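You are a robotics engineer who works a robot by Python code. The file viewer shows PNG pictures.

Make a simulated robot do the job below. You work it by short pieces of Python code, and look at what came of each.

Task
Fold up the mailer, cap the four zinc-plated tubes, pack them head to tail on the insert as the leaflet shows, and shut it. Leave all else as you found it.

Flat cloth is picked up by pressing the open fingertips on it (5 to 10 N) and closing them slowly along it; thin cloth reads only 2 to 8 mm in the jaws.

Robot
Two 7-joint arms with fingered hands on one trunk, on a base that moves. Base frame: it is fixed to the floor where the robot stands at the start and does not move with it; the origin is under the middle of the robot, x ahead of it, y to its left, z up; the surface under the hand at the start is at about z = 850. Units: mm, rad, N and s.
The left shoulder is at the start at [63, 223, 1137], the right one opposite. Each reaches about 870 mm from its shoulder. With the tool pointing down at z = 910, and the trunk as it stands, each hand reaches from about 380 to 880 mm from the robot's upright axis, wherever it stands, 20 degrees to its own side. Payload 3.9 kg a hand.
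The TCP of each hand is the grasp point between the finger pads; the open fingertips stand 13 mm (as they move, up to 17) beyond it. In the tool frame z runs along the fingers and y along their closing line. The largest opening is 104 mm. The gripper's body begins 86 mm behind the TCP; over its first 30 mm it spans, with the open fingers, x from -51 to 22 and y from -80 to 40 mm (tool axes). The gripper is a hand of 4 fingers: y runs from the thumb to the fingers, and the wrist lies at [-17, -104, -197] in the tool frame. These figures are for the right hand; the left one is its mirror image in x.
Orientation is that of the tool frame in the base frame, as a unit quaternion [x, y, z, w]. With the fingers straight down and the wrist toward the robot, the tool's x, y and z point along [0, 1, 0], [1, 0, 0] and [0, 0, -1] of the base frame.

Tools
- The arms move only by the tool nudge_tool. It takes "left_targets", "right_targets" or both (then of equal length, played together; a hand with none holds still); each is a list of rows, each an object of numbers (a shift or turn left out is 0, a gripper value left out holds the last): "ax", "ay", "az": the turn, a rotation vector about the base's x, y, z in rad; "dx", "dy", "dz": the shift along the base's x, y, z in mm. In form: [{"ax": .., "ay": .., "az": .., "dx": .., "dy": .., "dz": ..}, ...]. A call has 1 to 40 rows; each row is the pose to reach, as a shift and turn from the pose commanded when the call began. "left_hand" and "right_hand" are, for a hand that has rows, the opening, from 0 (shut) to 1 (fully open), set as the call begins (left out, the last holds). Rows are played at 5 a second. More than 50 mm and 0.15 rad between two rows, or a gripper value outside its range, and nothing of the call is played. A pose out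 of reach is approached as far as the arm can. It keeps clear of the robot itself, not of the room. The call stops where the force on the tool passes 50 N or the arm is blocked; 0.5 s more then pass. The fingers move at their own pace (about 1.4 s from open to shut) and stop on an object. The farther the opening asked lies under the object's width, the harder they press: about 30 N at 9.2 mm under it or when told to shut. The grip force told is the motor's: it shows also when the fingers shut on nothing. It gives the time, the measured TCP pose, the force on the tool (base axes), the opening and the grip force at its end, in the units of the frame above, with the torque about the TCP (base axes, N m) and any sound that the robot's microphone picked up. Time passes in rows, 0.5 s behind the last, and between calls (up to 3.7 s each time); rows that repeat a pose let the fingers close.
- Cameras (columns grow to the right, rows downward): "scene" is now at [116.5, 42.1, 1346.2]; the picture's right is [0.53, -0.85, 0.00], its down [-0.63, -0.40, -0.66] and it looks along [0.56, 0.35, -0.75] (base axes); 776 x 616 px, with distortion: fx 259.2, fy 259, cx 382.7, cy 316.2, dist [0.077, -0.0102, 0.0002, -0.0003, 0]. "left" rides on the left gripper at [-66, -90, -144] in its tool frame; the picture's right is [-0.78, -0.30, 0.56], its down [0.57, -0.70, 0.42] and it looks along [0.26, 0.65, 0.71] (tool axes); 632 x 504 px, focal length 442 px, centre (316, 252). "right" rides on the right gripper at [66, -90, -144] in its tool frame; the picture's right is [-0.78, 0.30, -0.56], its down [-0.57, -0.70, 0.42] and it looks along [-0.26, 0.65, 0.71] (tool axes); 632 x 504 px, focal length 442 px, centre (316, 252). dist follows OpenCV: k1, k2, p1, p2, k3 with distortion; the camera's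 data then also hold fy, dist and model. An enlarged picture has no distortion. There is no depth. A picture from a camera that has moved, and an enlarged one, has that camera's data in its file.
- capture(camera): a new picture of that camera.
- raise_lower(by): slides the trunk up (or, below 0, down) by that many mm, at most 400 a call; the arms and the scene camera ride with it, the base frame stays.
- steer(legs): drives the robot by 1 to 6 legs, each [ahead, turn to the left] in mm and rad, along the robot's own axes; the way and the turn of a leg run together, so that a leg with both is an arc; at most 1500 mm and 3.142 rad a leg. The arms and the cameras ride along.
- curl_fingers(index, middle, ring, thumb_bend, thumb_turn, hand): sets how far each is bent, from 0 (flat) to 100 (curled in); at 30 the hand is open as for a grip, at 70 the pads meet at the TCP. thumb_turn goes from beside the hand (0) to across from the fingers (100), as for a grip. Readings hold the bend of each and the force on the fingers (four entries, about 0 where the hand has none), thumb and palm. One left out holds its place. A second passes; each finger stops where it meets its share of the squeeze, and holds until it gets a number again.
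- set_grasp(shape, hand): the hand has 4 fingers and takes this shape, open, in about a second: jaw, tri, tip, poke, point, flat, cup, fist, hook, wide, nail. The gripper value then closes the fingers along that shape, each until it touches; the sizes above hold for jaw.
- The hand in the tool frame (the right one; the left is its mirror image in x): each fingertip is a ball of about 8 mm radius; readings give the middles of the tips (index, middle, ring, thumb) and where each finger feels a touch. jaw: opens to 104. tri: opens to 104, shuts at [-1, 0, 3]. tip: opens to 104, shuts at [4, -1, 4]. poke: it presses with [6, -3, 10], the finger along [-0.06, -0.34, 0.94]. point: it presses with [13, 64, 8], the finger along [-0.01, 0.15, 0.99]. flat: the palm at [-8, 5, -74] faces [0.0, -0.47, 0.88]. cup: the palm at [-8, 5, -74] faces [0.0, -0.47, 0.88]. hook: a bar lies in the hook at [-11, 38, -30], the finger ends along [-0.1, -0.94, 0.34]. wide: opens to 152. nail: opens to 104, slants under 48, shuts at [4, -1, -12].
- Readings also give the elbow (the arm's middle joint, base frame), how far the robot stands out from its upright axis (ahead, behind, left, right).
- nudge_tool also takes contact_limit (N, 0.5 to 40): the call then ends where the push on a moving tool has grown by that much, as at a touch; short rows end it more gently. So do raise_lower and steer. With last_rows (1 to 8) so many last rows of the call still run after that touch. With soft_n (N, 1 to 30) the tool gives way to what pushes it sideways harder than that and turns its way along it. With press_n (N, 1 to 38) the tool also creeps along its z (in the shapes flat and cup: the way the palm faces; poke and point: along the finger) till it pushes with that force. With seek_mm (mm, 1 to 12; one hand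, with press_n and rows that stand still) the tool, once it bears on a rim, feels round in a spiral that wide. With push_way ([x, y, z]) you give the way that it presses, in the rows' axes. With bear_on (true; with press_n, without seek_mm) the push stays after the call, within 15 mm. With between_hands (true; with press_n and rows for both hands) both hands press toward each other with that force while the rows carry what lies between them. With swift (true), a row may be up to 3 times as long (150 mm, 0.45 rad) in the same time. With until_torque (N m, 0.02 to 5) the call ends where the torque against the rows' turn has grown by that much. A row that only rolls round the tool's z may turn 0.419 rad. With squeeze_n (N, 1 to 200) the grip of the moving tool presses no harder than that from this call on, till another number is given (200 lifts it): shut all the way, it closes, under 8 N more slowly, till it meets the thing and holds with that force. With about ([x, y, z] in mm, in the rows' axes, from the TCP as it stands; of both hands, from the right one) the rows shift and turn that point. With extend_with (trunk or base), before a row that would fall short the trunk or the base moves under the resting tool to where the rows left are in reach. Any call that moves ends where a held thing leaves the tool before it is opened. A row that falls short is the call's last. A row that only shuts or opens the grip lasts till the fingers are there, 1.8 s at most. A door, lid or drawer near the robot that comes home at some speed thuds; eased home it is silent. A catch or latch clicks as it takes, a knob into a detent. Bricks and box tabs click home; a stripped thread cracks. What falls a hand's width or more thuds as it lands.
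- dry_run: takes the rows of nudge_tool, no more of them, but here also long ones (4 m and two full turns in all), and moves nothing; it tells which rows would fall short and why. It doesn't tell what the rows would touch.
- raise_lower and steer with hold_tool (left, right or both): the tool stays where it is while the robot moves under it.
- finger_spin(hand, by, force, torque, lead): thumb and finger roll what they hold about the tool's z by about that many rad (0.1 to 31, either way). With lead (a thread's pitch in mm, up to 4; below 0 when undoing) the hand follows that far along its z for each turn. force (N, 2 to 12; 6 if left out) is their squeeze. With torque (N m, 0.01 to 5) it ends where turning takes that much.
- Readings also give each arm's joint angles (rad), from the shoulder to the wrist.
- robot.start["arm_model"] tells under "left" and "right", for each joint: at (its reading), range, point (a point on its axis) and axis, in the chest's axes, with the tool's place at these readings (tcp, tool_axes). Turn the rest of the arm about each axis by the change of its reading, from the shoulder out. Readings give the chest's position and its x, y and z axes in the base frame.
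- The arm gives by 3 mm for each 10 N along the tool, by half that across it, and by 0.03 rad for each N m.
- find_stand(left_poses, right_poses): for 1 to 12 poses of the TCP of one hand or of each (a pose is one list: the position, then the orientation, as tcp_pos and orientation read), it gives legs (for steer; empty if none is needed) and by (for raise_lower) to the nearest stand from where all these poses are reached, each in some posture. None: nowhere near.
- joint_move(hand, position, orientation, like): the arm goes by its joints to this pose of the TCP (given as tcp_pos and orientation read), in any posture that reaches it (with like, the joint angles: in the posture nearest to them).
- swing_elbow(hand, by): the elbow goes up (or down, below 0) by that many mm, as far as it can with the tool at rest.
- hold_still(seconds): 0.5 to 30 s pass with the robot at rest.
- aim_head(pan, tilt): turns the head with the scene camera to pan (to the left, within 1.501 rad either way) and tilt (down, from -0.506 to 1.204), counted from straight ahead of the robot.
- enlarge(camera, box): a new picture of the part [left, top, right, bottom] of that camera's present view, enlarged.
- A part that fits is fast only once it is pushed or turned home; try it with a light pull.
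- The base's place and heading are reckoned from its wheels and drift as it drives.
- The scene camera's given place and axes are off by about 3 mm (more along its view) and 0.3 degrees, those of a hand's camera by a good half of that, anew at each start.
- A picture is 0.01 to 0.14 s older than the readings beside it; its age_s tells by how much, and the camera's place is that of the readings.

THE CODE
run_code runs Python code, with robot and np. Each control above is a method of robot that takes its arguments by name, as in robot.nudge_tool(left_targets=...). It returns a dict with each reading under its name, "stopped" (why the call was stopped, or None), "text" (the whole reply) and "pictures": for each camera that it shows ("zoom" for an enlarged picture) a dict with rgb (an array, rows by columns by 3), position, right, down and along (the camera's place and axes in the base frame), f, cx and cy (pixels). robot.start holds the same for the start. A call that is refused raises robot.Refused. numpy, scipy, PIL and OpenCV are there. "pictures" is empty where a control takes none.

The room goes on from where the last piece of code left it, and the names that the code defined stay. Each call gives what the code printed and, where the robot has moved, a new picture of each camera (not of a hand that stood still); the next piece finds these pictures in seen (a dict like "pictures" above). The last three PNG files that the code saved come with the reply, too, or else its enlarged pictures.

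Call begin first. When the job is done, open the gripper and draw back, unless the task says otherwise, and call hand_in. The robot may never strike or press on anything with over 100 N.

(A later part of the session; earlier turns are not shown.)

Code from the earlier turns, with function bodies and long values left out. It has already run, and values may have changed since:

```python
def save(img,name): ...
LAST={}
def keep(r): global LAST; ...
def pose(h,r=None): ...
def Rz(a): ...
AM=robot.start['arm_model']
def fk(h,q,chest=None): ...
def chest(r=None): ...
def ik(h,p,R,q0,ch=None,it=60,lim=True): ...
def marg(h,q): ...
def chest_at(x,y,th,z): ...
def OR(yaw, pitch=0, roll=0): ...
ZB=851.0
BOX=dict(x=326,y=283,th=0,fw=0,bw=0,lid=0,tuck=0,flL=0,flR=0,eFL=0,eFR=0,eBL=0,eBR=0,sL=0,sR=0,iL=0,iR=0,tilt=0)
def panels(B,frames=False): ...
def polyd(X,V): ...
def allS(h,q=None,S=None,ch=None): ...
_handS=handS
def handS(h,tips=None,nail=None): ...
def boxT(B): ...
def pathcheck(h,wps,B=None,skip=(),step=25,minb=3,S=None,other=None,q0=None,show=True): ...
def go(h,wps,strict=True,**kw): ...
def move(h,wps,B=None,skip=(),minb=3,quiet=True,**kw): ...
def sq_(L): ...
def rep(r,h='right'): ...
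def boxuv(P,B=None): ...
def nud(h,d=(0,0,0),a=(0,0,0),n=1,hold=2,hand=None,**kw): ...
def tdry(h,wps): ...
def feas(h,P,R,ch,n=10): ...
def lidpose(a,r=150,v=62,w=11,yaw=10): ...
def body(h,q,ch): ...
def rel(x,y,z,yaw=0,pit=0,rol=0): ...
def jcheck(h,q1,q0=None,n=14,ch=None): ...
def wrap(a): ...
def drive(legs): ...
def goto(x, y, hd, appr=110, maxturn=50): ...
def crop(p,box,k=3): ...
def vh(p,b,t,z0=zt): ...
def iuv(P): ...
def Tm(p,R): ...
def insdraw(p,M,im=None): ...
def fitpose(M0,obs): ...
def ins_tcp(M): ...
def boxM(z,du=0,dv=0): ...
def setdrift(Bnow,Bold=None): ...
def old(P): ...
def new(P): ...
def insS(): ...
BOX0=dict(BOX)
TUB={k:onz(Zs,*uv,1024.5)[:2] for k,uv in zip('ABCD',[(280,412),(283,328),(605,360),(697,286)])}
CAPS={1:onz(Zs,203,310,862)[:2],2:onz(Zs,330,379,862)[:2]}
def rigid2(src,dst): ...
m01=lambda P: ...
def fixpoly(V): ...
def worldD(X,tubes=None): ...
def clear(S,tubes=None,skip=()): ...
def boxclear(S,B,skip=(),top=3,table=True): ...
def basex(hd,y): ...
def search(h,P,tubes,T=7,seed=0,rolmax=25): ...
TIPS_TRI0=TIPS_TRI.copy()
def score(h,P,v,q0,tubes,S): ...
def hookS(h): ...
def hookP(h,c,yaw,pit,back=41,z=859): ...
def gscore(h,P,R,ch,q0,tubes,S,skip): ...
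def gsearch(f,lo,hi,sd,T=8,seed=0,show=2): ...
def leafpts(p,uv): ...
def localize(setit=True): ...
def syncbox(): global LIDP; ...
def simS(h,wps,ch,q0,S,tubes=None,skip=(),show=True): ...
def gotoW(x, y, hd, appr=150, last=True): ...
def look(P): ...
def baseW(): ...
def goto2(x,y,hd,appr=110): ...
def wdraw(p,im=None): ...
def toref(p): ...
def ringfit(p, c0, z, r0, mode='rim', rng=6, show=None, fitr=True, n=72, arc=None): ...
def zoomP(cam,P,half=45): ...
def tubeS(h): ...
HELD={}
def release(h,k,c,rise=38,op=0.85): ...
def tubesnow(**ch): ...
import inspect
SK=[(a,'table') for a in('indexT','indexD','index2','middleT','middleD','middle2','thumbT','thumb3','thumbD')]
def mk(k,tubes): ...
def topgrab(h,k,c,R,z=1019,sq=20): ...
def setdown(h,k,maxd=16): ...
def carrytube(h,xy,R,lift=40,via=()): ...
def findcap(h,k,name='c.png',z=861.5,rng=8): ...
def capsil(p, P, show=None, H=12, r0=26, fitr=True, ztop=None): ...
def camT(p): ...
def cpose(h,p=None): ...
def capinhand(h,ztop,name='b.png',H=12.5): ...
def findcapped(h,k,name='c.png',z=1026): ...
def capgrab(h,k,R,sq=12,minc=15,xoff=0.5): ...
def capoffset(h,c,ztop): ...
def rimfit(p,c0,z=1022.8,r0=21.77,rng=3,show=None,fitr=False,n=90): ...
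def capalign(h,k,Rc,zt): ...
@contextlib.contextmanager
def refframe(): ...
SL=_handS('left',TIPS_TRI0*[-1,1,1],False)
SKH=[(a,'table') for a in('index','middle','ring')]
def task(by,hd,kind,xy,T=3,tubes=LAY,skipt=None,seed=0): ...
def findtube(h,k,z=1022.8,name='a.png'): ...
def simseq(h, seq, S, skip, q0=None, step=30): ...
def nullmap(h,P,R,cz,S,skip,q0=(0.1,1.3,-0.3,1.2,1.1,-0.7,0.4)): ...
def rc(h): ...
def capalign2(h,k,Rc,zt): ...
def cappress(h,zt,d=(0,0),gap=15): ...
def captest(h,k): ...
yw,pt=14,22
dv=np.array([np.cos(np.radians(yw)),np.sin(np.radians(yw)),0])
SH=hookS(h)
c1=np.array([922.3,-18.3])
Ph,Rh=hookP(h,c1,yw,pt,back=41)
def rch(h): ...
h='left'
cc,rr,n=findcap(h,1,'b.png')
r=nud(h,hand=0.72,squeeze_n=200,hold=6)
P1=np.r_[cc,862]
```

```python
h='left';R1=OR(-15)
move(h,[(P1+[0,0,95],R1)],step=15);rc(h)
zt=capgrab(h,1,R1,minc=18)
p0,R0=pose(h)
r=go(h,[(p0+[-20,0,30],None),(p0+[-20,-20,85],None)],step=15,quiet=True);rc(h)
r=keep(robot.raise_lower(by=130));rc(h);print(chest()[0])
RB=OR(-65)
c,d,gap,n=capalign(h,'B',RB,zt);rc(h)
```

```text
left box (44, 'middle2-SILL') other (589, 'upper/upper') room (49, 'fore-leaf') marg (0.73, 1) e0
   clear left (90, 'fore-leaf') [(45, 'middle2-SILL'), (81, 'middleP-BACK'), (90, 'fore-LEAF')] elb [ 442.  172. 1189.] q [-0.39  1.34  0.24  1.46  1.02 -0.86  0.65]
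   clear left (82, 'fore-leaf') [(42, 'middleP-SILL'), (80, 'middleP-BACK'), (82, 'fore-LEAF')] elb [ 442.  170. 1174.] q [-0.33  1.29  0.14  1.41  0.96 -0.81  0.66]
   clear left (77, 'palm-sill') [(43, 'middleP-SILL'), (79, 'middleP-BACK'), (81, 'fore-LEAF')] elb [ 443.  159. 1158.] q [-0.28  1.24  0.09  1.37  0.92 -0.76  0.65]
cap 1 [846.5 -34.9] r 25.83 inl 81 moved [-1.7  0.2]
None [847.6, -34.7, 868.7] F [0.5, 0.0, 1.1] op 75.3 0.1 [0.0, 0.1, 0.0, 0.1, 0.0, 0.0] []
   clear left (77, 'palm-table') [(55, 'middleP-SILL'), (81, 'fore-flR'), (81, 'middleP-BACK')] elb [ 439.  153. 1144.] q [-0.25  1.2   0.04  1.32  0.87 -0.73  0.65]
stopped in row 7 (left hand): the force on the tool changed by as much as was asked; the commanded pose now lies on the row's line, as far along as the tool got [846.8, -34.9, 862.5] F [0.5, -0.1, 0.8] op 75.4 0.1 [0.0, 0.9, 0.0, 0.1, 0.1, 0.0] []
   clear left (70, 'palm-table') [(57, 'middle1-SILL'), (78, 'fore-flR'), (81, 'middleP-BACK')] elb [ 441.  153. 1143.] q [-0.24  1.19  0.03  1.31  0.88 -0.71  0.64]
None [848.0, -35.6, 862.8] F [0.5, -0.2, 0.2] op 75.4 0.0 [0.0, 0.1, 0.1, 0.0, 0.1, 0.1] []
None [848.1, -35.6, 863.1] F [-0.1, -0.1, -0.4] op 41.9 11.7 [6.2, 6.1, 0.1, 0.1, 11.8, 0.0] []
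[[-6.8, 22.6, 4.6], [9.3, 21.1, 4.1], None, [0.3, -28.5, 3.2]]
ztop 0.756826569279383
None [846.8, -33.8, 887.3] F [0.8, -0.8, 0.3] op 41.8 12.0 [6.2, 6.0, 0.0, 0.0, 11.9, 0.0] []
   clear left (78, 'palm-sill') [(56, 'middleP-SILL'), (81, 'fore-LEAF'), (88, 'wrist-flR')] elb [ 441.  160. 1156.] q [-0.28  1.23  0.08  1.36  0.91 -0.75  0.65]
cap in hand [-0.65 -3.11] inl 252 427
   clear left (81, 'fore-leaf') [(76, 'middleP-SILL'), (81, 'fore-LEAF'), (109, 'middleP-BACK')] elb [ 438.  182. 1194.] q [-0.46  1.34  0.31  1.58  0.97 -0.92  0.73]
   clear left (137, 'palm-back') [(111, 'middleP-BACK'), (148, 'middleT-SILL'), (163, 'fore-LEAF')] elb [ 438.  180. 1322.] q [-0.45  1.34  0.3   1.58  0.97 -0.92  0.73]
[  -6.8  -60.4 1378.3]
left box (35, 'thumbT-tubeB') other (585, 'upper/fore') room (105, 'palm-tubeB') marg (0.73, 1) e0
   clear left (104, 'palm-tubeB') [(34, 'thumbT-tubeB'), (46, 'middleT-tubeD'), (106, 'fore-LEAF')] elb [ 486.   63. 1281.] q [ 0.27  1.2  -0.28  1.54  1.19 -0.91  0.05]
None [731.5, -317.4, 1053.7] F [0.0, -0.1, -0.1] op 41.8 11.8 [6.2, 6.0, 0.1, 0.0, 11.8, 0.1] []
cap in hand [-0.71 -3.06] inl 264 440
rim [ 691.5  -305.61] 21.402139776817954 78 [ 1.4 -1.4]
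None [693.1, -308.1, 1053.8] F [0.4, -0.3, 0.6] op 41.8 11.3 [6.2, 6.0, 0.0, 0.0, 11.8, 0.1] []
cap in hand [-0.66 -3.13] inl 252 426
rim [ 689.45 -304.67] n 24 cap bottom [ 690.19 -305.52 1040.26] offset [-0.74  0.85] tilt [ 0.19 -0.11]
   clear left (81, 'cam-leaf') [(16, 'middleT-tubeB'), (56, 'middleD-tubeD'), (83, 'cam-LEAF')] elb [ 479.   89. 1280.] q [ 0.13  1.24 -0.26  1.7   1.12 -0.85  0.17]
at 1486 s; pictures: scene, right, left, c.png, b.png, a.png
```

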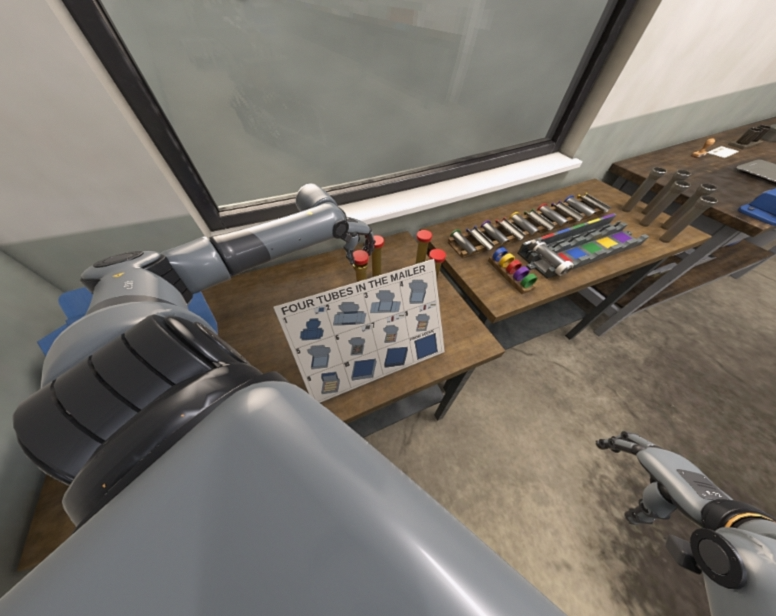

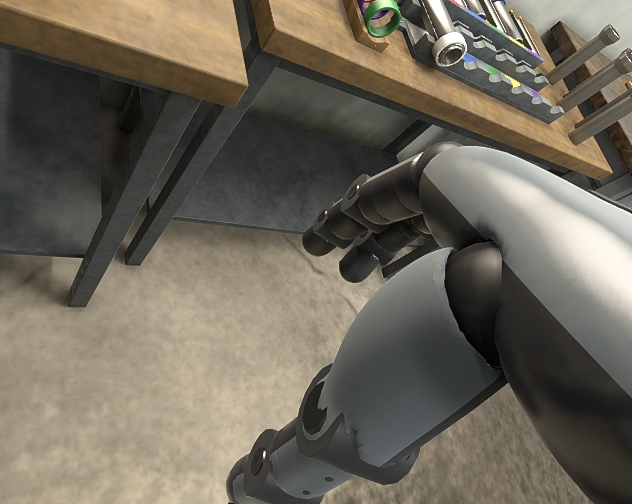

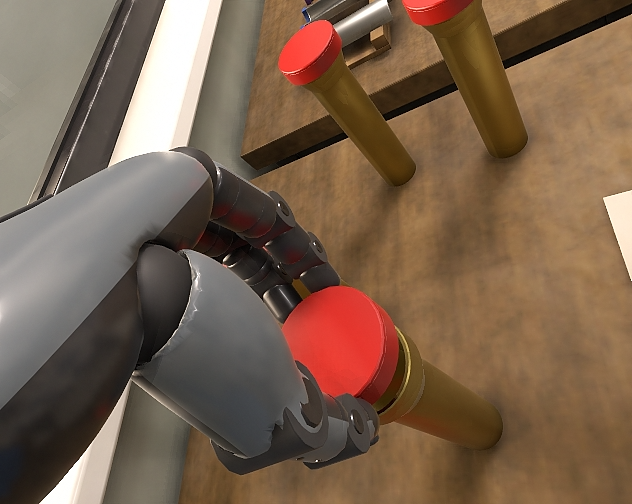

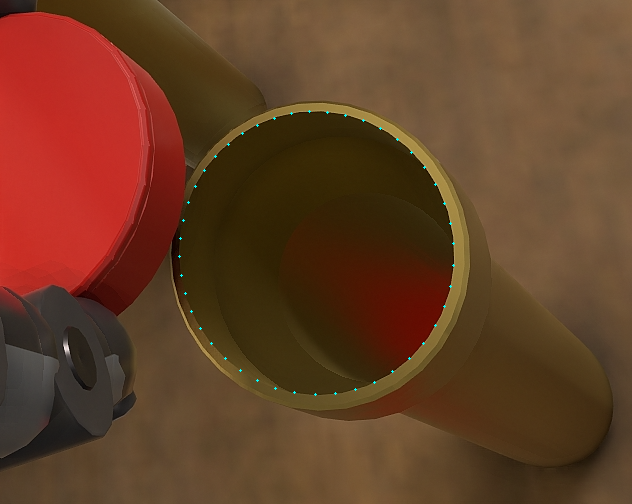

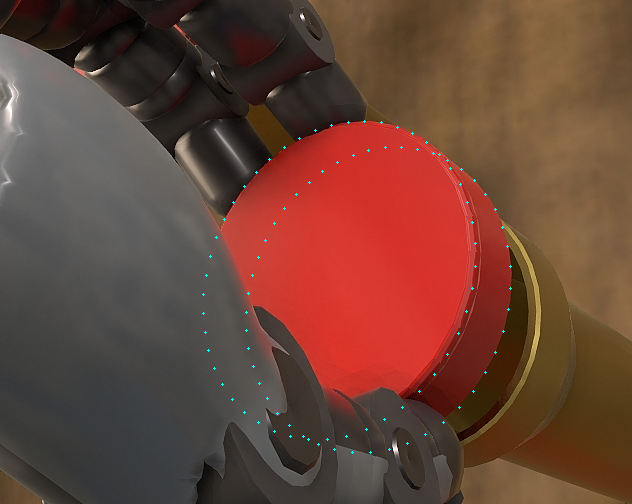

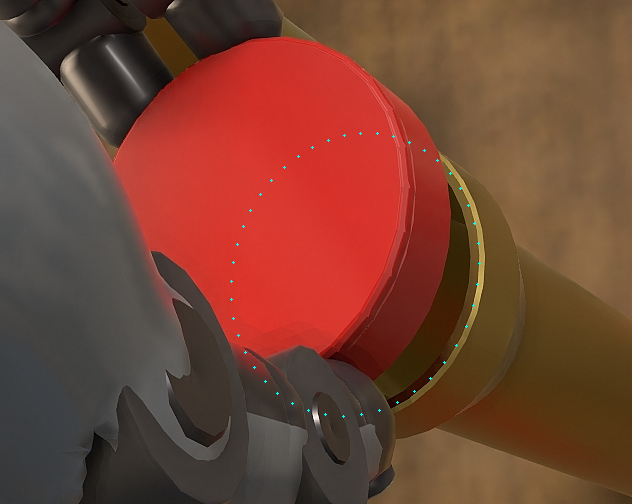

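```python
h='left'
snap,F=cappress(h,zt,(0.7,0.4),gap)
z=zoomP('scene',np.r_[c,1025],half=70);save(z['rgb'],'a.png');print(snap)
if snap:captest(h,'B')
```

```text
None [692.3, -307.7, 1040.6] F [0.1, 0.1, -0.1] op 41.8 12.2 [6.1, 6.1, 0.0, 0.1, 11.8, 0.0] []
stopped in row 5 (left hand): the force on the tool changed by as much as was asked; the commanded pose now lies on the row's line, as far along as the tool got [694.3, -307.3, 1037.0] F [-0.6, -0.1, 0.5] op 41.2 12.1 [6.3, 5.8, 0.0, 0.0, 12.3, 0.0] []
None [694.7, -306.8, 1036.0] F [-0.1, 0.6, 1.9] op 41.2 11.6 [6.3, 5.9, 0.0, 0.0, 12.3, 0.0] []
    [0.05, 0.56, 1.81] captop 1035.8 [0.05, 0.04, -0.02]
None [693.9, -308.0, 1035.7] F [-0.4, 0.4, 2.8] op 41.2 11.8 [6.3, 5.9, 0.0, 0.1, 12.2, 0.1] []
    [-0.52, 0.32, 2.53] captop 1035.0 [0.05, 0.05, 0.01]
None [694.3, -308.1, 1035.2] F [-0.5, 0.9, 2.9] op 42.3 12.6 [7.0, 5.0, 0.0, 0.0, 12.6, 0.0] []
    [-0.44, 0.77, 3.11] captop 1035.3 [0.08, 0.1, 0.03]
None [692.6, -307.2, 1034.5] F [-0.6, 1.0, 3.5] op 42.3 12.2 [7.0, 5.2, 0.0, 0.1, 12.6, 0.0] []
    [-0.35, 0.84, 3.57] captop 1034.8 [0.07, 0.05, -0.04]
None [694.4, -307.5, 1031.0] F [-0.6, -0.3, 0.0] op 42.6 11.9 [6.9, 5.3, 0.0, 0.1, 12.0, 0.0] []
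    [-0.29, -0.01, -0.49] captop 1033.8 [0.0, 0.04, 0.0]
None [694.8, -307.3, 1029.5] F [-0.8, -0.3, 0.4] op 42.6 11.7 [6.9, 5.3, 0.0, 0.0, 12.0, 0.0] []
    [-0.4, -0.12, 0.28] captop 1030.1 [-0.02, 0.03, 0.0]
None [694.4, -307.1, 1028.6] F [-0.2, 0.4, -0.6] op 42.6 12.2 [7.0, 5.3, 0.0, 0.0, 12.0, 0.0] []
    [-0.25, -0.16, -0.27] captop 1028.5 [0.03, 0.02, -0.01]
None [695.0, -307.3, 1027.8] F [-1.6, 0.5, -0.3] op 42.7 12.3 [6.6, 5.9, 0.0, 0.1, 12.1, 0.0] []
    [-0.14, -0.26, -0.21] captop 1027.7 [-0.01, 0.04, -0.01]
None [694.1, -308.8, 1027.0] F [-0.7, 0.1, 0.9] op 42.4 12.2 [6.1, 6.1, 0.0, 0.1, 12.0, 0.1] []
    [-0.06, -0.13, 0.56] captop 1026.2 [0.0, -0.01, 0.0]
None [693.7, -309.1, 1026.9] F [-0.4, -0.3, 3.3] op 42.0 12.2 [6.3, 5.7, 0.1, 0.0, 12.2, 0.1] [('heard', 'snap')]
   EXTRA [('heard', 'snap')]
    [-0.35, 0.24, 3.37] captop 1026.0 [0.03, 0.03, 0.01]
None [692.9, -308.6, 1027.0] F [-0.6, 0.3, 5.2] op 42.5 11.4 [7.0, 5.6, 0.1, 0.0, 12.7, 0.0] []
    [-0.2, 0.64, 4.94] captop 1025.7 [0.02, 0.01, -0.04]
None [693.3, -308.8, 1026.8] F [-1.9, 1.4, 5.3] op 43.0 12.0 [6.8, 5.2, 0.1, 0.0, 12.7, 0.0] []
    [-0.45, 0.81, 5.29] captop 1025.5 [0.09, 0.0, -0.03]
None [692.9, -308.9, 1026.7] F [0.1, 1.4, 6.4] op 43.0 12.1 [6.5, 5.7, 0.0, 0.0, 12.8, 0.0] []
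    [-0.35, 1.04, 6.54] captop 1025.4 [0.06, 0.01, 0.02]
True
None [695.5, -307.1, 1031.7] F [-0.3, 0.2, -4.4] op 42.7 12.3 [5.6, 5.9, 0.0, 0.1, 11.0, 0.0] []
pull [0.18, -0.06, -3.04]
stopped in row 8 (left hand): the force on the tool changed by as much as was asked; the commanded pose now lies on the row's line, as far along as the tool got [694.3, -307.5, 1028.1] F [-1.4, -0.1, 1.3] op 42.2 12.2 [6.2, 5.7, 0.1, 0.0, 11.6, 0.0] []
[0.07, -0.01, 0.73]
None [694.2, -307.4, 1025.4] F [-0.8, 0.3, 0.0] op 88.4 0.1 [0.0, 0.0, 0.1, 0.1, 0.1, 0.1] []
None [694.9, -308.5, 1064.3] F [-0.5, 0.3, 0.5] op 88.4 0.1 [0.0, 0.1, 0.1, 0.0, 0.1, 0.0] []
   clear left (88, 'cam-leaf') [(32, 'thumbT-tubeB'), (45, 'middleT-tubeD'), (90, 'cam-LEAF')] elb [ 480.   93. 1285.] q [ 0.13  1.25 -0.24  1.71  1.14 -0.87  0.17]
capped B [ 693.1 -306.9] r 26.17 inl 82 moved [ 1.6 -1.3]
at 1513 s; pictures: scene, left, a.png, c.png
```

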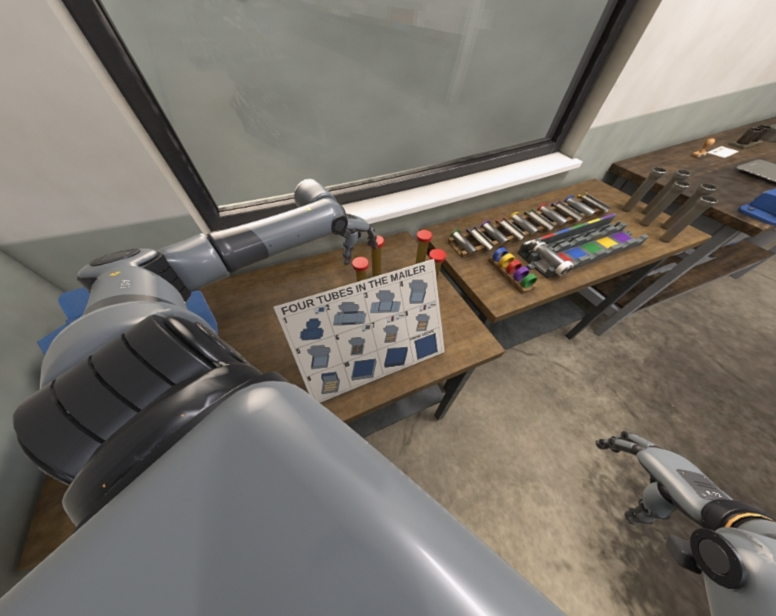

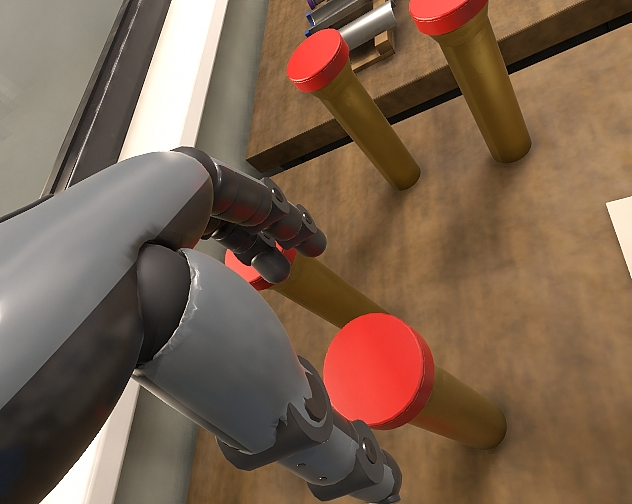

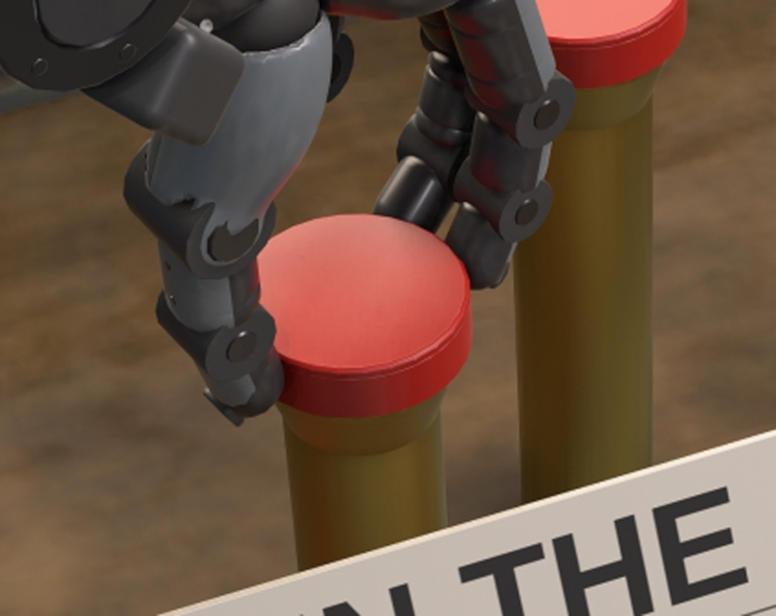

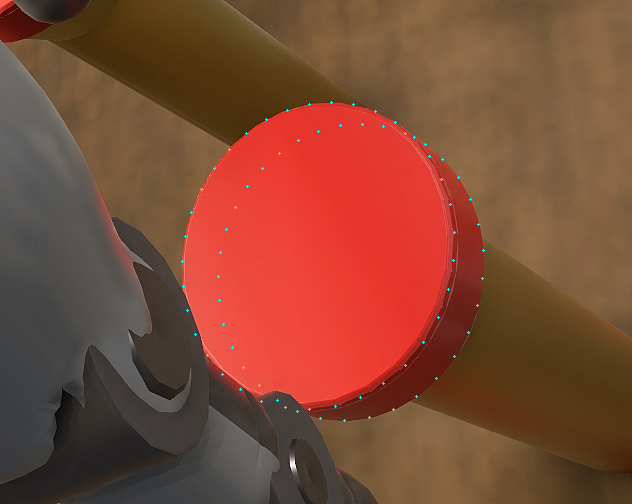

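```python
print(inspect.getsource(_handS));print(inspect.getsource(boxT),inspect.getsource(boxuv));print(BOX0)
print(robot.start['arm_model']['right']['range'] if 'range' in robot.start['arm_model']['right'] else AM['right']['range'])
for k,V in panels(BOX0).items():
    if k in('lid','flR','flL','tuck'):print(k,np.round(V).tolist())
```

```text
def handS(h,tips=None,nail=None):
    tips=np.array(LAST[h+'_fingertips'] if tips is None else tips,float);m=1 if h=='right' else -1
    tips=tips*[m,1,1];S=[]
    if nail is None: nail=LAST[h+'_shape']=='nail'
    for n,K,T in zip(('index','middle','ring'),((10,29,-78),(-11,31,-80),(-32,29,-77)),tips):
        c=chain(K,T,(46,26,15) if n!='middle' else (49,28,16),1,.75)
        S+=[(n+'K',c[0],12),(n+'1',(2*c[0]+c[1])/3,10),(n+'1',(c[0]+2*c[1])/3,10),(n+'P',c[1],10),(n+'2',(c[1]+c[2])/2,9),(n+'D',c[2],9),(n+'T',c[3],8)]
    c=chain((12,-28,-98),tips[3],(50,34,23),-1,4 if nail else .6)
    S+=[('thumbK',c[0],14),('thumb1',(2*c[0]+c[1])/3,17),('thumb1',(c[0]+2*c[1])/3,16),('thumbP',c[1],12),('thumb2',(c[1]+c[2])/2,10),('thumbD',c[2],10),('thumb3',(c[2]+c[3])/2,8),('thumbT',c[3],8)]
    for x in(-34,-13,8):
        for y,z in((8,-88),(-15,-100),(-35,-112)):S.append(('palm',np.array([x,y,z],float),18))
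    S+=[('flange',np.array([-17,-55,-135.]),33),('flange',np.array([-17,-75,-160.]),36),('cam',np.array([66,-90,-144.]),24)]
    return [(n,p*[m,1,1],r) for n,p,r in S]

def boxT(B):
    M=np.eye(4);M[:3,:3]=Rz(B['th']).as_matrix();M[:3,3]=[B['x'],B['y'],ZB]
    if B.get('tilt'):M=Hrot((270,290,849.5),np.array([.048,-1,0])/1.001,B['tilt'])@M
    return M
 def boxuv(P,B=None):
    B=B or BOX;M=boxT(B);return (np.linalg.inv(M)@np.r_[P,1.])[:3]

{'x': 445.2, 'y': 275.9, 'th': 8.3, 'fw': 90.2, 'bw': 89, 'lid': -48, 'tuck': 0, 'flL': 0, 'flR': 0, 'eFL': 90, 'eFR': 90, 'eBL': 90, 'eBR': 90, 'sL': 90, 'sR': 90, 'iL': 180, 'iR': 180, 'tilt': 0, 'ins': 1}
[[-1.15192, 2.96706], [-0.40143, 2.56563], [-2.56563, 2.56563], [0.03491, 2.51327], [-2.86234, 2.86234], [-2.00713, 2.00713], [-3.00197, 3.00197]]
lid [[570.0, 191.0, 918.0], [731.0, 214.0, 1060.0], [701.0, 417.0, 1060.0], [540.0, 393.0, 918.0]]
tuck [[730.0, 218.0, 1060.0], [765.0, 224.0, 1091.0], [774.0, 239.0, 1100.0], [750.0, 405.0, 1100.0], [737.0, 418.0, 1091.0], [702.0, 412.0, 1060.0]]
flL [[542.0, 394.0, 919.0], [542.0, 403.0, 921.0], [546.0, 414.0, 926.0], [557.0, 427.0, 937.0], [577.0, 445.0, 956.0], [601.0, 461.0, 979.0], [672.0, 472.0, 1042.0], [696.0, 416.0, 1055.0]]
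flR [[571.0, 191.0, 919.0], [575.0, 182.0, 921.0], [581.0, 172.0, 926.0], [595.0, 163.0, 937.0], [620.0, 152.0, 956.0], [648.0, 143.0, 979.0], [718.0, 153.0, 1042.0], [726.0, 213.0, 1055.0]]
at 1513 s; pictures: none, as the robot has not moved
```

```python
TIPS_JAW36=np.array([[9.3,25,3.8],[-11,25,4.2],[-32,25,0.5],[0,-25,2.6]])
SJ={hh:_handS(hh,TIPS_JAW36*[m,1,1],False) for hh,m in(('right',1),('left',-1))}
ST={hh:_handS(hh,TIPS_TRI0*[m,1,1],False) for hh,m in(('right',1),('left',-1))}
ROWU={1:-74.2,2:-23.4,3:27.4,4:78.2}
def placepose(h,row,pit,B,v=None,dz=0):
    v=(-15 if h=='left' else 15) if v is None else v;R=OR(B['th'],pit);A=(boxT(B)@np.array([ROWU[row],v,885.5-ZB+dz,1]))[:3];return A-R.apply([0,0,3.2]),R
def gen(h,PR,ch,q0,S,tubes):
    q,e,_=ik(h,*PR,q0,ch,it=25)
    if e>1.5:return -100-e,q,None
    Bd=body(h,q,ch);c=clear(Bd,tubes);X=np.array([s[1] for s in Bd]);r=np.array([s[2] for s in Bd]);cl=min((polyd(X,V)-r).min() for V in LID0)
    m=min(marg(h,q)[0],q[3]-.15);tr=(np.linalg.norm(X[1:8,:2]-ch[0][:2],axis=1)-r[1:8]).min()-140
    return min(c[0],cl,m*200,tr,100),q,(c,round(cl),round(float(m),2),round(tr),fk(h,q,ch)[2][3].round())
LID0=[panels(BOX0)[k] for k in('lid','tuck','flL','flR')]
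def task2(name,h,stand,f,lo,hi,T=2.5):
    def g(v,q0):return gen(h,f(v),chest_at(*stand,v[0]),q0,None,{})
    s,v,q,i=gsearch(g,[1000]+lo,[1480]+hi,np.array([50]+[15]*len(lo)),T=T,show=0);print('   ',name,h,'%.0f'%s,v.round(),q.round(2),i);return s
with refframe():
  for stand in((-135,15,15),(-50,-20,0),(-60,-60,25)):
    print(stand)
    task2('row1','left',stand,lambda v:placepose('left',1,-28,BOX0),[],[])
    task2('row3','left',stand,lambda v:placepose('left',3,0,BOX0),[],[])
    task2('row2','right',stand,lambda v:placepose('right',2,0,BOX0),[],[])
    task2('row4','right',stand,lambda v:placepose('right',4,15,BOX0),[],[])
    for xy in((470,60),(630,60)):
        for hh in('left','right'):task2('top%s'%(xy,),hh,stand,lambda v:(np.r_[xy,1022],OR(v[1])),[-100],[100],T=2)
```

```text
(-135, 15, 15)
    row1 left 92 [1457.] [ 0.75  0.39 -1.22  1.06  0.83 -1.01  0.78] ((92, 'palm-table'), 122, 0.79, 218, array([  72.,  361., 1266.]))
    row3 left 79 [1423.] [ 0.54  0.19 -0.74  0.97  0.08 -0.73  0.75] ((97, 'palm-table'), 79, 0.59, 165, array([  39.,  312., 1187.]))
    row2 right 97 [1263.] [ 1.3   0.22 -1.63  1.3   0.68 -1.21  1.77] ((97, 'palm-table'), 123, 0.62, 217, array([ 267.,  -76., 1188.]))
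    row4 right 55 [1115.] [ 1.26  0.18 -1.22  1.16  0.34 -1.32  1.46] ((90, 'palm-table'), 55, 0.59, 222, array([ 263.,  -68., 1036.]))
    top(470, 60) left 81 [1153.  -17.] [ 1.14  0.29 -0.79  1.64  0.72 -1.52  0.67] ((81, 'palm-leaf'), 200, 0.49, 228, array([ 153.,  328., 1060.]))
    top(470, 60) right 72 [1434.  -40.] [ 1.01  0.58 -1.44  1.53  0.62 -1.62  2.25] ((72, 'palm-leaf'), 212, 0.38, 255, array([ 266., -203., 1316.]))
    top(630, 60) left -111 [1189.   -6.] [ 1.73  0.02 -1.58  0.54  1.55 -0.89  0.6 ] None
    top(630, 60) right 83 [1282.  -55.] [ 1.4   0.29 -1.37  0.66  0.93 -1.58  1.9 ] ((83, 'palm-leaf'), 115, 0.43, 266, array([ 280.,  -81., 1248.]))
(-50, -20, 0)
    row1 left 92 [1423.] [-0.05  0.46 -0.36  1.72  0.33 -1.36  0.53] ((92, 'palm-table'), 122, 0.65, 157, array([  31.,  322., 1158.]))
    row3 left 79 [1352.] [-0.08  0.37 -0.26  1.8   0.03 -1.04  0.52] ((97, 'palm-table'), 79, 0.71, 137, array([  22.,  301., 1078.]))
    row2 right 86 [1001.] [ 2.1   0.02 -1.52  1.35  1.4  -1.3   1.69] ((97, 'palm-table'), 123, 0.43, 131, array([ 270.,  -91., 1131.]))
    row4 right 55 [1023.] [ 2.05 -0.11 -1.73  1.1   1.16 -1.12  1.72] ((90, 'palm-table'), 55, 0.3, 138, array([ 266.,  -67., 1117.]))
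    top(470, 60) left 81 [1371.   -9.] [ 0.24  0.45 -0.7   2.04  0.09 -1.39  0.74] ((81, 'palm-leaf'), 202, 0.48, 156, array([ 115.,  308., 1117.]))
    top(470, 60) right 71 [1480.  -36.] [ 0.78  0.06 -1.34  1.25  0.18 -1.64  2.02] ((71, 'palm-leaf'), 213, 0.37, 134, array([ 231., -204., 1275.]))
    top(630, 60) left 97 [1191.  -48.] [ 0.93  0.45 -0.39  1.49  0.94 -1.47 -0.13] ((97, 'cam-leaf'), 97, 0.53, 269, array([ 283.,  276., 1064.]))
    top(630, 60) right 81 [1261.  -48.] [ 1.59  0.01 -1.52  0.78  1.09 -1.59  1.96] ((81, 'palm-leaf'), 116, 0.41, 207, array([ 309., -130., 1254.]))
(-60, -60, 25)
    row1 left 92 [1457.] [ 0.7   0.47 -1.23  1.21  0.8  -1.02  0.67] ((92, 'palm-table'), 122, 0.87, 220, array([  62.,  333., 1262.]))
    row3 left 79 [1396.] [ 0.48  0.33 -0.82  1.26  0.22 -0.8   0.62] ((97, 'palm-table'), 79, 0.73, 176, array([  28.,  294., 1157.]))
    row2 right 97 [1263.] [ 1.24  0.21 -1.58  1.36  0.64 -1.4   1.91] ((97, 'palm-table'), 123, 0.61, 208, array([ 347.,  -83., 1173.]))
    row4 right 55 [1168.] [ 1.74  0.24 -2.    1.33  0.92 -1.16  2.11] ((90, 'palm-table'), 55, 0.56, 223, array([ 349.,  -49., 1212.]))
    top(470, 60) left 81 [1153.  -17.] [ 1.05  0.34 -0.78  1.88  0.77 -1.57  0.62] ((81, 'palm-leaf'), 200, 0.44, 216, array([ 153.,  312., 1040.]))
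    top(470, 60) right 69 [1480.  -29.] [ 0.87  0.62 -1.49  1.67  0.49 -1.64  2.35] ((69, 'palm-leaf'), 213, 0.36, 214, array([ 357., -235., 1333.]))
    top(630, 60) left 87 [1148.  -42.] [ 1.59  0.04 -0.83  0.66  1.38 -1.18 -0.33] ((87, 'cam-leaf'), 98, 0.44, 221, array([ 220.,  200., 1166.]))
    top(630, 60) right 85 [1461.  -61.] [ 1.08  0.19 -1.27  0.59  0.72 -1.54  2.24] ((85, 'palm-leaf'), 113, 0.44, 233, array([ 334.,  -96., 1332.]))
at 1513 s; pictures: none, as the robot has not moved
```

```python
h='left'
STG={'B':np.array([490,60.]),'D':np.array([565,60.]),'C':np.array([640,58.]),'A':np.array([715,45.])}
SHELD=SL+[('held',np.array([0,0,z-2.5]),rr) for z,rr in((16,26),(45,18),(75,18),(105,18),(135,18),(157,18))]
def N(xy,z):return new([xy[0],xy[1],z])
Tsave=dict(TUB);TUB.pop('B')
try:
  for cz in (1380,1430,1478):
    for yaw in (-60,-30,0):
        seq=[(N(Tsave['B'],1050),OR(-65),cz),(N((700,-100),1050),OR((yaw-65)/2),None),(N((650,55),1050),OR(yaw),None),(N(STG['B'],1050),OR(yaw),None),(N(STG['B'],1024),OR(yaw),None)]
        q0,e,_=ik(h,*seq[0][:2],LAST['left_joint angles'],(np.r_[chest()[0][:2],cz],chest()[1]))
        print(cz,yaw,*simseq(h,seq,SHELD,[('held','table')],q0=q0))
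finally:TUB.update(Tsave)
```

```text
1380 -60 (33, 'indexP-LEAF') (0.0, 1) 0 [-1.13  0.24  0.71  2.45  1.23 -1.04 -0.62] [ 113.  249. 1254.]
1380 -30 (44, 'middleD-tubeD') (0.0, 1) 26 [-1.15  0.13  0.51  2.51  0.67 -0.9   0.03] [  81.  230. 1247.]
1380 0 (44, 'middleD-tubeD') (0.0, 1) 33 [-1.15  0.16  0.28  2.51  0.01 -0.99  0.86] [  85.  231. 1245.]
1430 -60 (33, 'indexP-LEAF') (0.0, 1) 0 [-1.12  0.28  0.58  2.34  1.18 -0.91 -0.66] [ 122.  251. 1302.]
1430 -30 (44, 'middleD-tubeD') (0.0, 1) 0 [-1.12  0.08  0.41  2.42  0.56 -0.81 -0.  ] [  75.  217. 1284.]
1430 0 (44, 'middleD-tubeD') (0.0, 1) 0 [-1.12  0.1   0.22  2.41 -0.08 -0.9   0.86] [  75.  216. 1283.]
1478 -60 (33, 'indexP-LEAF') (0.0, 1) 0 [-1.11  0.36  0.46  2.21  1.16 -0.76 -0.68] [ 141.  259. 1353.]
1478 -30 (44, 'middleD-tubeD') (0.0, 1) 0 [-1.11  0.16  0.31  2.28  0.48 -0.66  0.07] [  92.  227. 1332.]
1478 0 (44, 'middleD-tubeD') (0.0, 1) 0 [-1.11  0.21  0.13  2.25 -0.19 -0.79  1.06] [ 100.  233. 1335.]
at 1513 s; pictures: none, as the robot has not moved
```

```python
h='left'
STG={'B':np.array([575,62.]),'D':np.array([660,65.]),'C':np.array([745,25.]),'A':np.array([670,-35.])}
TUB.pop('B')
try:
  for cz in (1400,1450):
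    for yaw in (-60,-35,-10):
        seq=[(N(Tsave['B'],1050),OR(-65),cz),(N((700,-100),1050),OR((yaw-65)/2),None),(N((680,55),1050),OR(yaw),None),(N(STG['B'],1050),OR(yaw),None),(N(STG['B'],1024),OR(yaw),None)]
        q0,e,_=ik(h,*seq[0][:2],LAST['left_joint angles'],(np.r_[chest()[0][:2],cz],chest()[1]))
        print(cz,yaw,*simseq(h,seq,SHELD,[('held','table')],q0=q0))
finally:TUB.update(Tsave)
for k in 'CA':
  for cz in (1380,1320):
    for yaw in (-50,-70,-90):
        print(k,cz,yaw,*simseq(h,[(N(TUB['B'],1100),OR(-65),None),(N(TUB[k],1080),OR(yaw),cz),(N(TUB[k],1022),OR(yaw),None)],SL,[('','tube'+k),('','tubeB'),('','tubeD')]))
```

```text
1400 -60 (44, 'middleD-tubeD') (0.0, 1) 0 [-1.12  0.68  0.66  2.16  1.4  -0.8  -0.54] [ 224.  285. 1318.]
1400 -35 (44, 'middleD-tubeD') (0.0, 1) 0 [-1.11  0.55  0.54  2.27  0.82 -0.74  0.15] [ 190.  278. 1298.]
1400 -10 (44, 'middleD-tubeD') (0.0, 1) 0 [-1.11  0.56  0.41  2.3   0.3  -0.85  0.89] [ 190.  277. 1295.]
1450 -60 (44, 'middleD-tubeD') (0.0, 1) 0 [-1.1   0.77  0.51  2.05  1.4  -0.63 -0.56] [ 246.  285. 1372.]
1450 -35 (44, 'middleD-tubeD') (0.0, 1) 0 [-1.1   0.63  0.39  2.14  0.71 -0.57  0.25] [ 209.  280. 1350.]
1450 -10 (44, 'middleD-tubeD') (0.03, 1) 0 [-1.07  0.59  0.28  2.16  0.17 -0.74  1.  ] [ 203.  274. 1337.]
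C 1380 -50 (36, 'thumbD-tubeA') (0.23, 4) 36 [ 1.21  0.49 -1.47  0.26  1.67 -0.61  0.18] [ 414. -226. 1307.]
C 1380 -70 (39, 'indexT-tubeA') (0.33, 4) 56 [ 1.12  0.63 -1.11  0.49  1.59 -0.7  -0.27] [ 445. -191. 1306.]
C 1380 -90 (-2, 'indexT-tubeA') (0.09, 4) 75 [ 1.22  0.48 -0.79  0.12  1.64 -0.92 -0.97] [ 417. -231. 1327.]
C 1320 -50 (39, 'thumbD-tubeA') (0.32, 4) 13 [ 1.3   0.67 -1.5   0.53  1.56 -0.68  0.36] [ 449. -203. 1287.]
C 1320 -70 (45, 'elbow-LEAF') (0.56, 4) 31 [ 1.19  0.72 -1.12  0.59  1.56 -0.78 -0.19] [ 461. -182. 1275.]
C 1320 -90 (16, 'indexT-tubeA') (0.57, 4) 57 [ 1.13  0.72 -0.84  0.61  1.58 -0.96 -0.66] [ 464. -175. 1266.]
A 1380 -50 (35, 'middleD-tubeC') (0.76, 4) 0 [ 0.8   0.64 -0.73  1.09  0.59 -0.95  0.69] [ 447. -135. 1240.]
A 1380 -70 (31, 'cam-LEAF') (0.76, 4) 0 [ 0.83  0.68 -0.69  1.04  0.9  -0.87  0.17] [ 454. -133. 1250.]
A 1380 -90 (37, 'cam-LEAF') (0.76, 4) 0 [ 0.93  0.64 -0.64  0.84  1.26 -0.92 -0.46] [ 451. -158. 1269.]
A 1320 -50 (28, 'fore-LEAF') (0.76, 4) 0 [ 0.85  0.72 -0.7   1.21  0.65 -1.08  0.7 ] [ 462. -128. 1200.]
A 1320 -70 (31, 'cam-LEAF') (0.76, 4) 0 [ 0.86  0.75 -0.67  1.16  0.93 -0.98  0.21] [ 468. -125. 1209.]
A 1320 -90 (37, 'cam-LEAF') (0.76, 4) 0 [ 0.94  0.73 -0.62  0.99  1.24 -1.02 -0.35] [ 467. -144. 1225.]
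at 1513 s; pictures: none, as the robot has not moved
```

```python
h='left'
def tubeS(h):
    S=handS(h)
    if h in HELD:S=S+[('held',(HELD[h]['T']@np.array([0,0,z,1.]))[:3],rr) for z,rr in((18,18),(45,18),(72,18),(100,18),(128,18),(160,27))]
    return S
def topgrabC(h,k,R,z=1022.5,sq=16):
    keep(robot.hold_still(seconds=.5));c=findcapped(h,k,z=1024.5);P=np.r_[c,z]-R.apply([0,-1.2,0])
    move(h,[(P+[0,0,30],R)],step=15,skip=[('','tube'+k)],hand=0.76)
    pc=pathcheck(h,[(P,R)],skip=[('','tube'+k)]);assert pc['ok']
    r=go(h,[(P,R)],step=7,hold=2,quiet=True,contact_limit=2.5);rep(r,h);assert not r['stopped']
    r=nud(h,hand=0.0,squeeze_n=sq,hold=8);print(r.get(h+'_touch'));assert 34<r[h+'_opening']<52
    HELD[h]=dict(k=k,T=np.linalg.inv(Tm(*pose(h)))@Tm(np.r_[c,849.5],Rz(0)));TUB.pop(k)
    r=go(h,[(pose(h)[0]+[0,0,16],None)],step=5,hold=4,quiet=True);rep(r,h);print('weight',r.get(h+'_mean force'));assert r[h+'_mean force'][2]<-2
def carryto(h,pts,step=18):
    # pts: (xy ref, base-of-tube height above table, yaw)
    T=HELD[h]['T'];wps=[(N(xy,849.5+dz)-OR(yw).apply(T[:3,3]),OR(yw)) for xy,dz,yw in pts]
    c=pathcheck(h,wps,S=tubeS(h),skip=[('held','TABLE')]);assert c['box'][0]>12 and c['room'][0]>15
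    t=tdry(h,wps);assert 'every row is in reach' in t,t
    for w in wps:
        r=go(h,[w],step=step,quiet=True);assert not r['stopped'];assert rc(h)>12
def turn(deg,hold=None):
    kw=dict(hold_tool=hold) if hold else {}
    r=keep(robot.steer(legs=[[0,float(np.radians(deg))]],**kw));print('turn',r['robot x, y, heading'],r['stopped'],[(k,r[k]) for k in r if 'leant' in k or 'heard' in k or 'short' in k]);assert not r['stopped']
topgrabC(h,'B',OR(-65))
carryto(h,[((700,-200),22,-55),((700,-90),22,-40)])
turn(22,'left');rc(h);print(baseW(),pose(h)[0])
T=HELD[h]['T'];w=[(N(xy,849.5+dz)-OR(yw).apply(T[:3,3]),OR(yw)) for xy,dz,yw in[((680,55),22,-30),(STG['B'],22,-25),(STG['B'],0,-25)]]
c=pathcheck(h,w,S=tubeS(h),skip=[('held','TABLE')]);print(c['q'].round(2),tdry(h,w)[:200])
```

```text
capped B [ 693.1 -306.9] r 26.16 inl 81 moved [-0. -0.]
left box (39, 'middleT-tubeD') other (591, 'upper/fore') room (80, 'cam-leaf') marg (0.82, 4) e0
left box (30, 'middleD-tubeD') other (586, 'upper/fore') room (54, 'palm-tubeB') marg (0.84, 4) e0
None [694.6, -307.9, 1022.7] F [0.0, 1.3, 0.1] op 76.6 0.0 [0.0, 0.1, 0.1, 0.0, 0.0, 0.0] []
None [694.6, -307.8, 1022.9] F [-0.6, 0.5, -0.5] op 44.1 15.7 [7.5, 8.0, 0.0, 0.1, 15.7, 0.0] []
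[[-7.8, 26.1, 3.8], [9.3, 25.4, 3.8], None, [-0.2, -25.3, 3.2]]
None [693.7, -310.4, 1038.9] F [0.6, -0.3, -2.2] op 43.4 16.1 [7.4, 7.8, 0.0, 0.1, 14.8, 0.1] []
weight [-0.13, -0.1, -2.91]
left box (62, 'middleD-tubeD') other (597, 'upper/fore') room (69, 'cam-leaf') marg (0.42, 1) e0
   clear left (71, 'cam-leaf') [(73, 'cam-LEAF'), (126, 'indexD-tubeD'), (238, 'middleD-SILL')] elb [ 446.  166. 1305.] q [-0.32  1.31  0.03  1.86  1.04 -0.74  0.35]
   clear left (71, 'cam-leaf') [(73, 'cam-LEAF'), (208, 'palm-flR'), (225, 'middleD-SILL')] elb [ 386.  226. 1306.] q [-0.71  1.18  0.35  1.97  0.9  -0.77  0.52]
turn [-2.0, -60.2, -0.629] None []
   clear left (70, 'cam-leaf') [(72, 'cam-LEAF'), (205, 'palm-flR'), (225, 'middleD-SILL')] elb [ 390.  240. 1251.] q [ 0.21  1.12 -0.39  1.82  0.83 -0.94  0.49]
(np.float64(3.5), np.float64(-60.4), np.float64(-34.9)) [ 695.5 -100.  1043.4]
left box (66, 'held-LEAF') other (540, 'cam/cam') room (66, 'cam-leaf') marg (0.21, 4) e0
[-0.69  1.13  0.11  2.26  0.52 -0.83  0.79] every row is in reach
left fingertips at the last pose, as now bent (base frame): [[597.0, 29.0, 1019.0], [605.0, 48.0, 1019.0], [582.0, 80.0, 1087.0], [546.0, 63.0, 1020.0]]
at 1529 s; pictures: scene, right, left, c.png
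```

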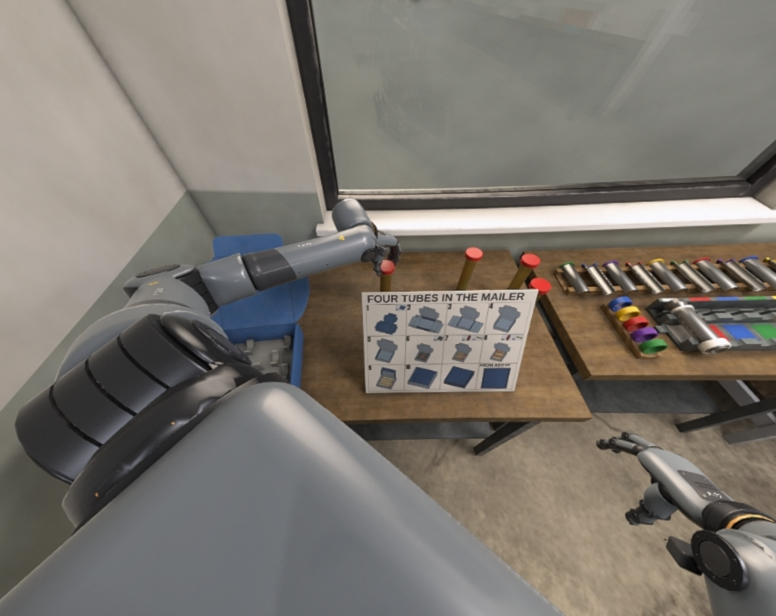

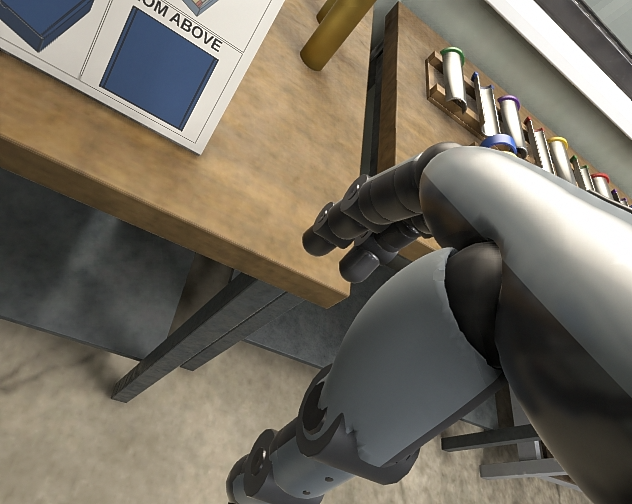

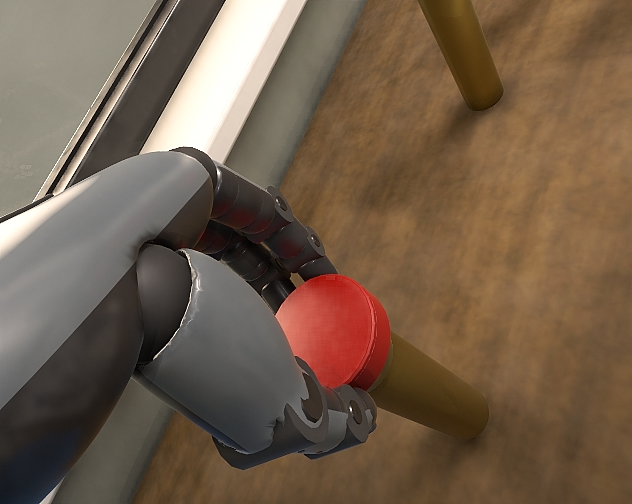

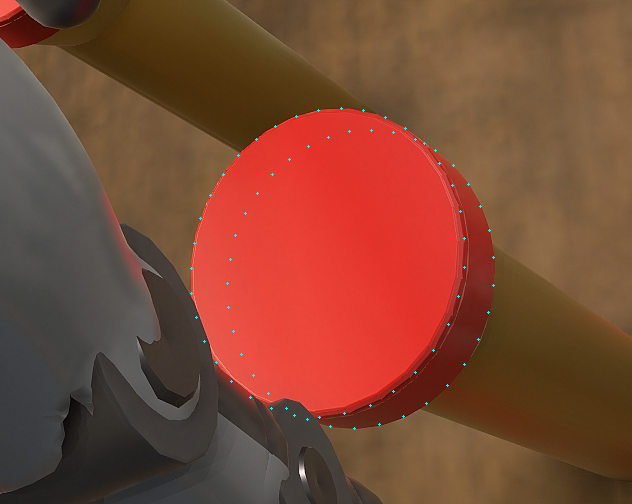

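```python
h='left'
def putdown(h,k,xy,yaw):
    T=HELD[h]['T'];r=go(h,[(N(xy,849.5+8)-OR(yaw).apply(T[:3,3]),OR(yaw))],step=7,hold=2,quiet=True,contact_limit=3);assert not r['stopped']
    c=setdown(h,k);release(h,k,c,op=0.76,rise=42);keep(robot.hold_still(seconds=.5));findcapped(h,k,z=1024.5)
carryto(h,[((680,55),22,-30),(STG['B'],22,-25)])
putdown(h,'B',STG['B'],-25)
move(h,[(N((700,-90),1075),OR(-40))],step=20);rc(h)
turn(-25,'left');rc(h);look(new([470,-240,980]));localize();print(baseW())
move(h,[(N(TUB['D'],1064),OR(-55))],step=20);rc(h)
topgrabC(h,'D',OR(-55))
```

```text
left box (67, 'held-flR') other (541, 'cam/cam') room (66, 'cam-leaf') marg (0.21, 4) e0
   clear left (84, 'cam-leaf') [(77, 'ringP-flR'), (86, 'cam-LEAF'), (127, 'ringD-lid')] elb [ 320.  322. 1297.] q [-0.34  1.29  0.    1.96  0.89 -0.79  0.55]
   clear left (77, 'palm-leaf') [(79, 'palm-LEAF'), (99, 'middleT-flR'), (135, 'elbow-WALL')] elb [ 237.  354. 1288.] q [-0.71  1.13  0.18  2.3   0.57 -0.89  0.77]
stopped in row 6 (left hand): the force on the tool changed by as much as was asked; the commanded pose now lies on the row's line, as far along as the tool got [574.6, 50.6, 1022.8] F [-0.2, 0.9, -1.8] op 42.7 16.3 [8.1, 8.3, 0.0, 0.0, 15.9, 0.1] []
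F [-0.41, -0.18, -1.87] [574.4, 50.6, 1022.8] [0.02, 0.01, -0.02]
None [574.4, 50.6, 1022.6] F [0.4, 0.9, 0.5] op 42.7 15.8 [8.1, 8.4, 0.1, 0.0, 16.0, 0.1] []
[-0.49, 0.07, -0.39]
base of tube [573.2  50.7 849.2]
None [576.3, 50.3, 1021.5] F [0.0, -0.6, -0.2] op 80.3 0.2 [0.1, 0.0, 0.1, 0.1, 0.0, 0.0] []
None [574.3, 51.2, 1064.1] F [-0.4, 0.2, 0.0] op 80.3 0.2 [0.0, 0.0, 0.1, 0.0, 0.1, 0.0] []
   clear left (84, 'palm-leaf') [(31, 'thumbT-tubeB'), (85, 'thumb1-LEAF'), (110, 'middleT-flR')] elb [ 238.  353. 1299.] q [-0.73  1.14  0.26  2.33  0.63 -0.92  0.74]
capped B [574.2  50. ] r 25.89 inl 76 moved [ 1.  -0.8]
left box (26, 'thumbT-tubeB') other (537, 'cam/cam') room (72, 'palm-leaf') marg (0.22, 4) e0
   clear left (96, 'cam-leaf') [(98, 'cam-LEAF'), (124, 'thumbT-tubeB'), (210, 'thumbT-flR')] elb [ 399.  242. 1271.] q [ 0.25  1.18 -0.38  1.86  0.88 -0.98  0.51]
turn [-9.1, -63.1, -1.073] None []
   clear left (95, 'cam-leaf') [(97, 'cam-LEAF'), (125, 'thumbT-tubeB'), (211, 'thumbT-flR')] elb [ 384.  221. 1321.] q [-0.85  1.16  0.53  2.03  0.98 -0.81  0.49]
localize: inliers 588 of 901 rms 1.4 shift [-0.2 -1.5 -0.1]
(np.float64(-3.7), np.float64(-62.9), np.float64(-60.2))
left box (26, 'middleT-tubeD') other (555, 'upper/fore') room (94, 'elbow-leaf') marg (0.38, 1) e0
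   clear left (89, 'elbow-leaf') [(31, 'middleT-tubeD'), (89, 'elbow-LEAF'), (107, 'indexT-tubeC')] elb [ 500.  -37. 1272.] q [ 0.56  1.06 -0.44  1.19  1.06 -0.91  0.17]
capped D [ 774.6 -395.4] r 25.89 inl 100 moved [-2.4 -0.8]
left box (85, 'elbow-LEAF') other (551, 'upper/fore') room (84, 'palm-tubeD') marg (1.12, 6) e0
left box (75, 'fore-LEAF') other (545, 'upper/fore') room (54, 'palm-tubeD') marg (1.08, 4) e0
None [774.8, -397.8, 1022.5] F [0.4, 0.0, 0.0] op 80.3 0.1 [0.0, 0.0, 0.0, 0.1, 0.0, 0.0] []
None [775.1, -397.6, 1022.5] F [0.1, -0.8, -0.2] op 42.2 16.2 [7.9, 9.1, 0.0, 0.0, 16.4, 0.0] []
[[-8.5, 21.6, 3.8], [8.2, 22.2, 4.3], None, [0.1, -27.8, 2.8]]
None [774.7, -396.7, 1038.5] F [-0.4, 0.1, -3.4] op 42.2 16.3 [7.6, 9.0, 0.0, 0.1, 16.3, 0.1] []
weight [0.21, 0.02, -2.86]
at 1564 s; pictures: scene, right, left, c.png
```

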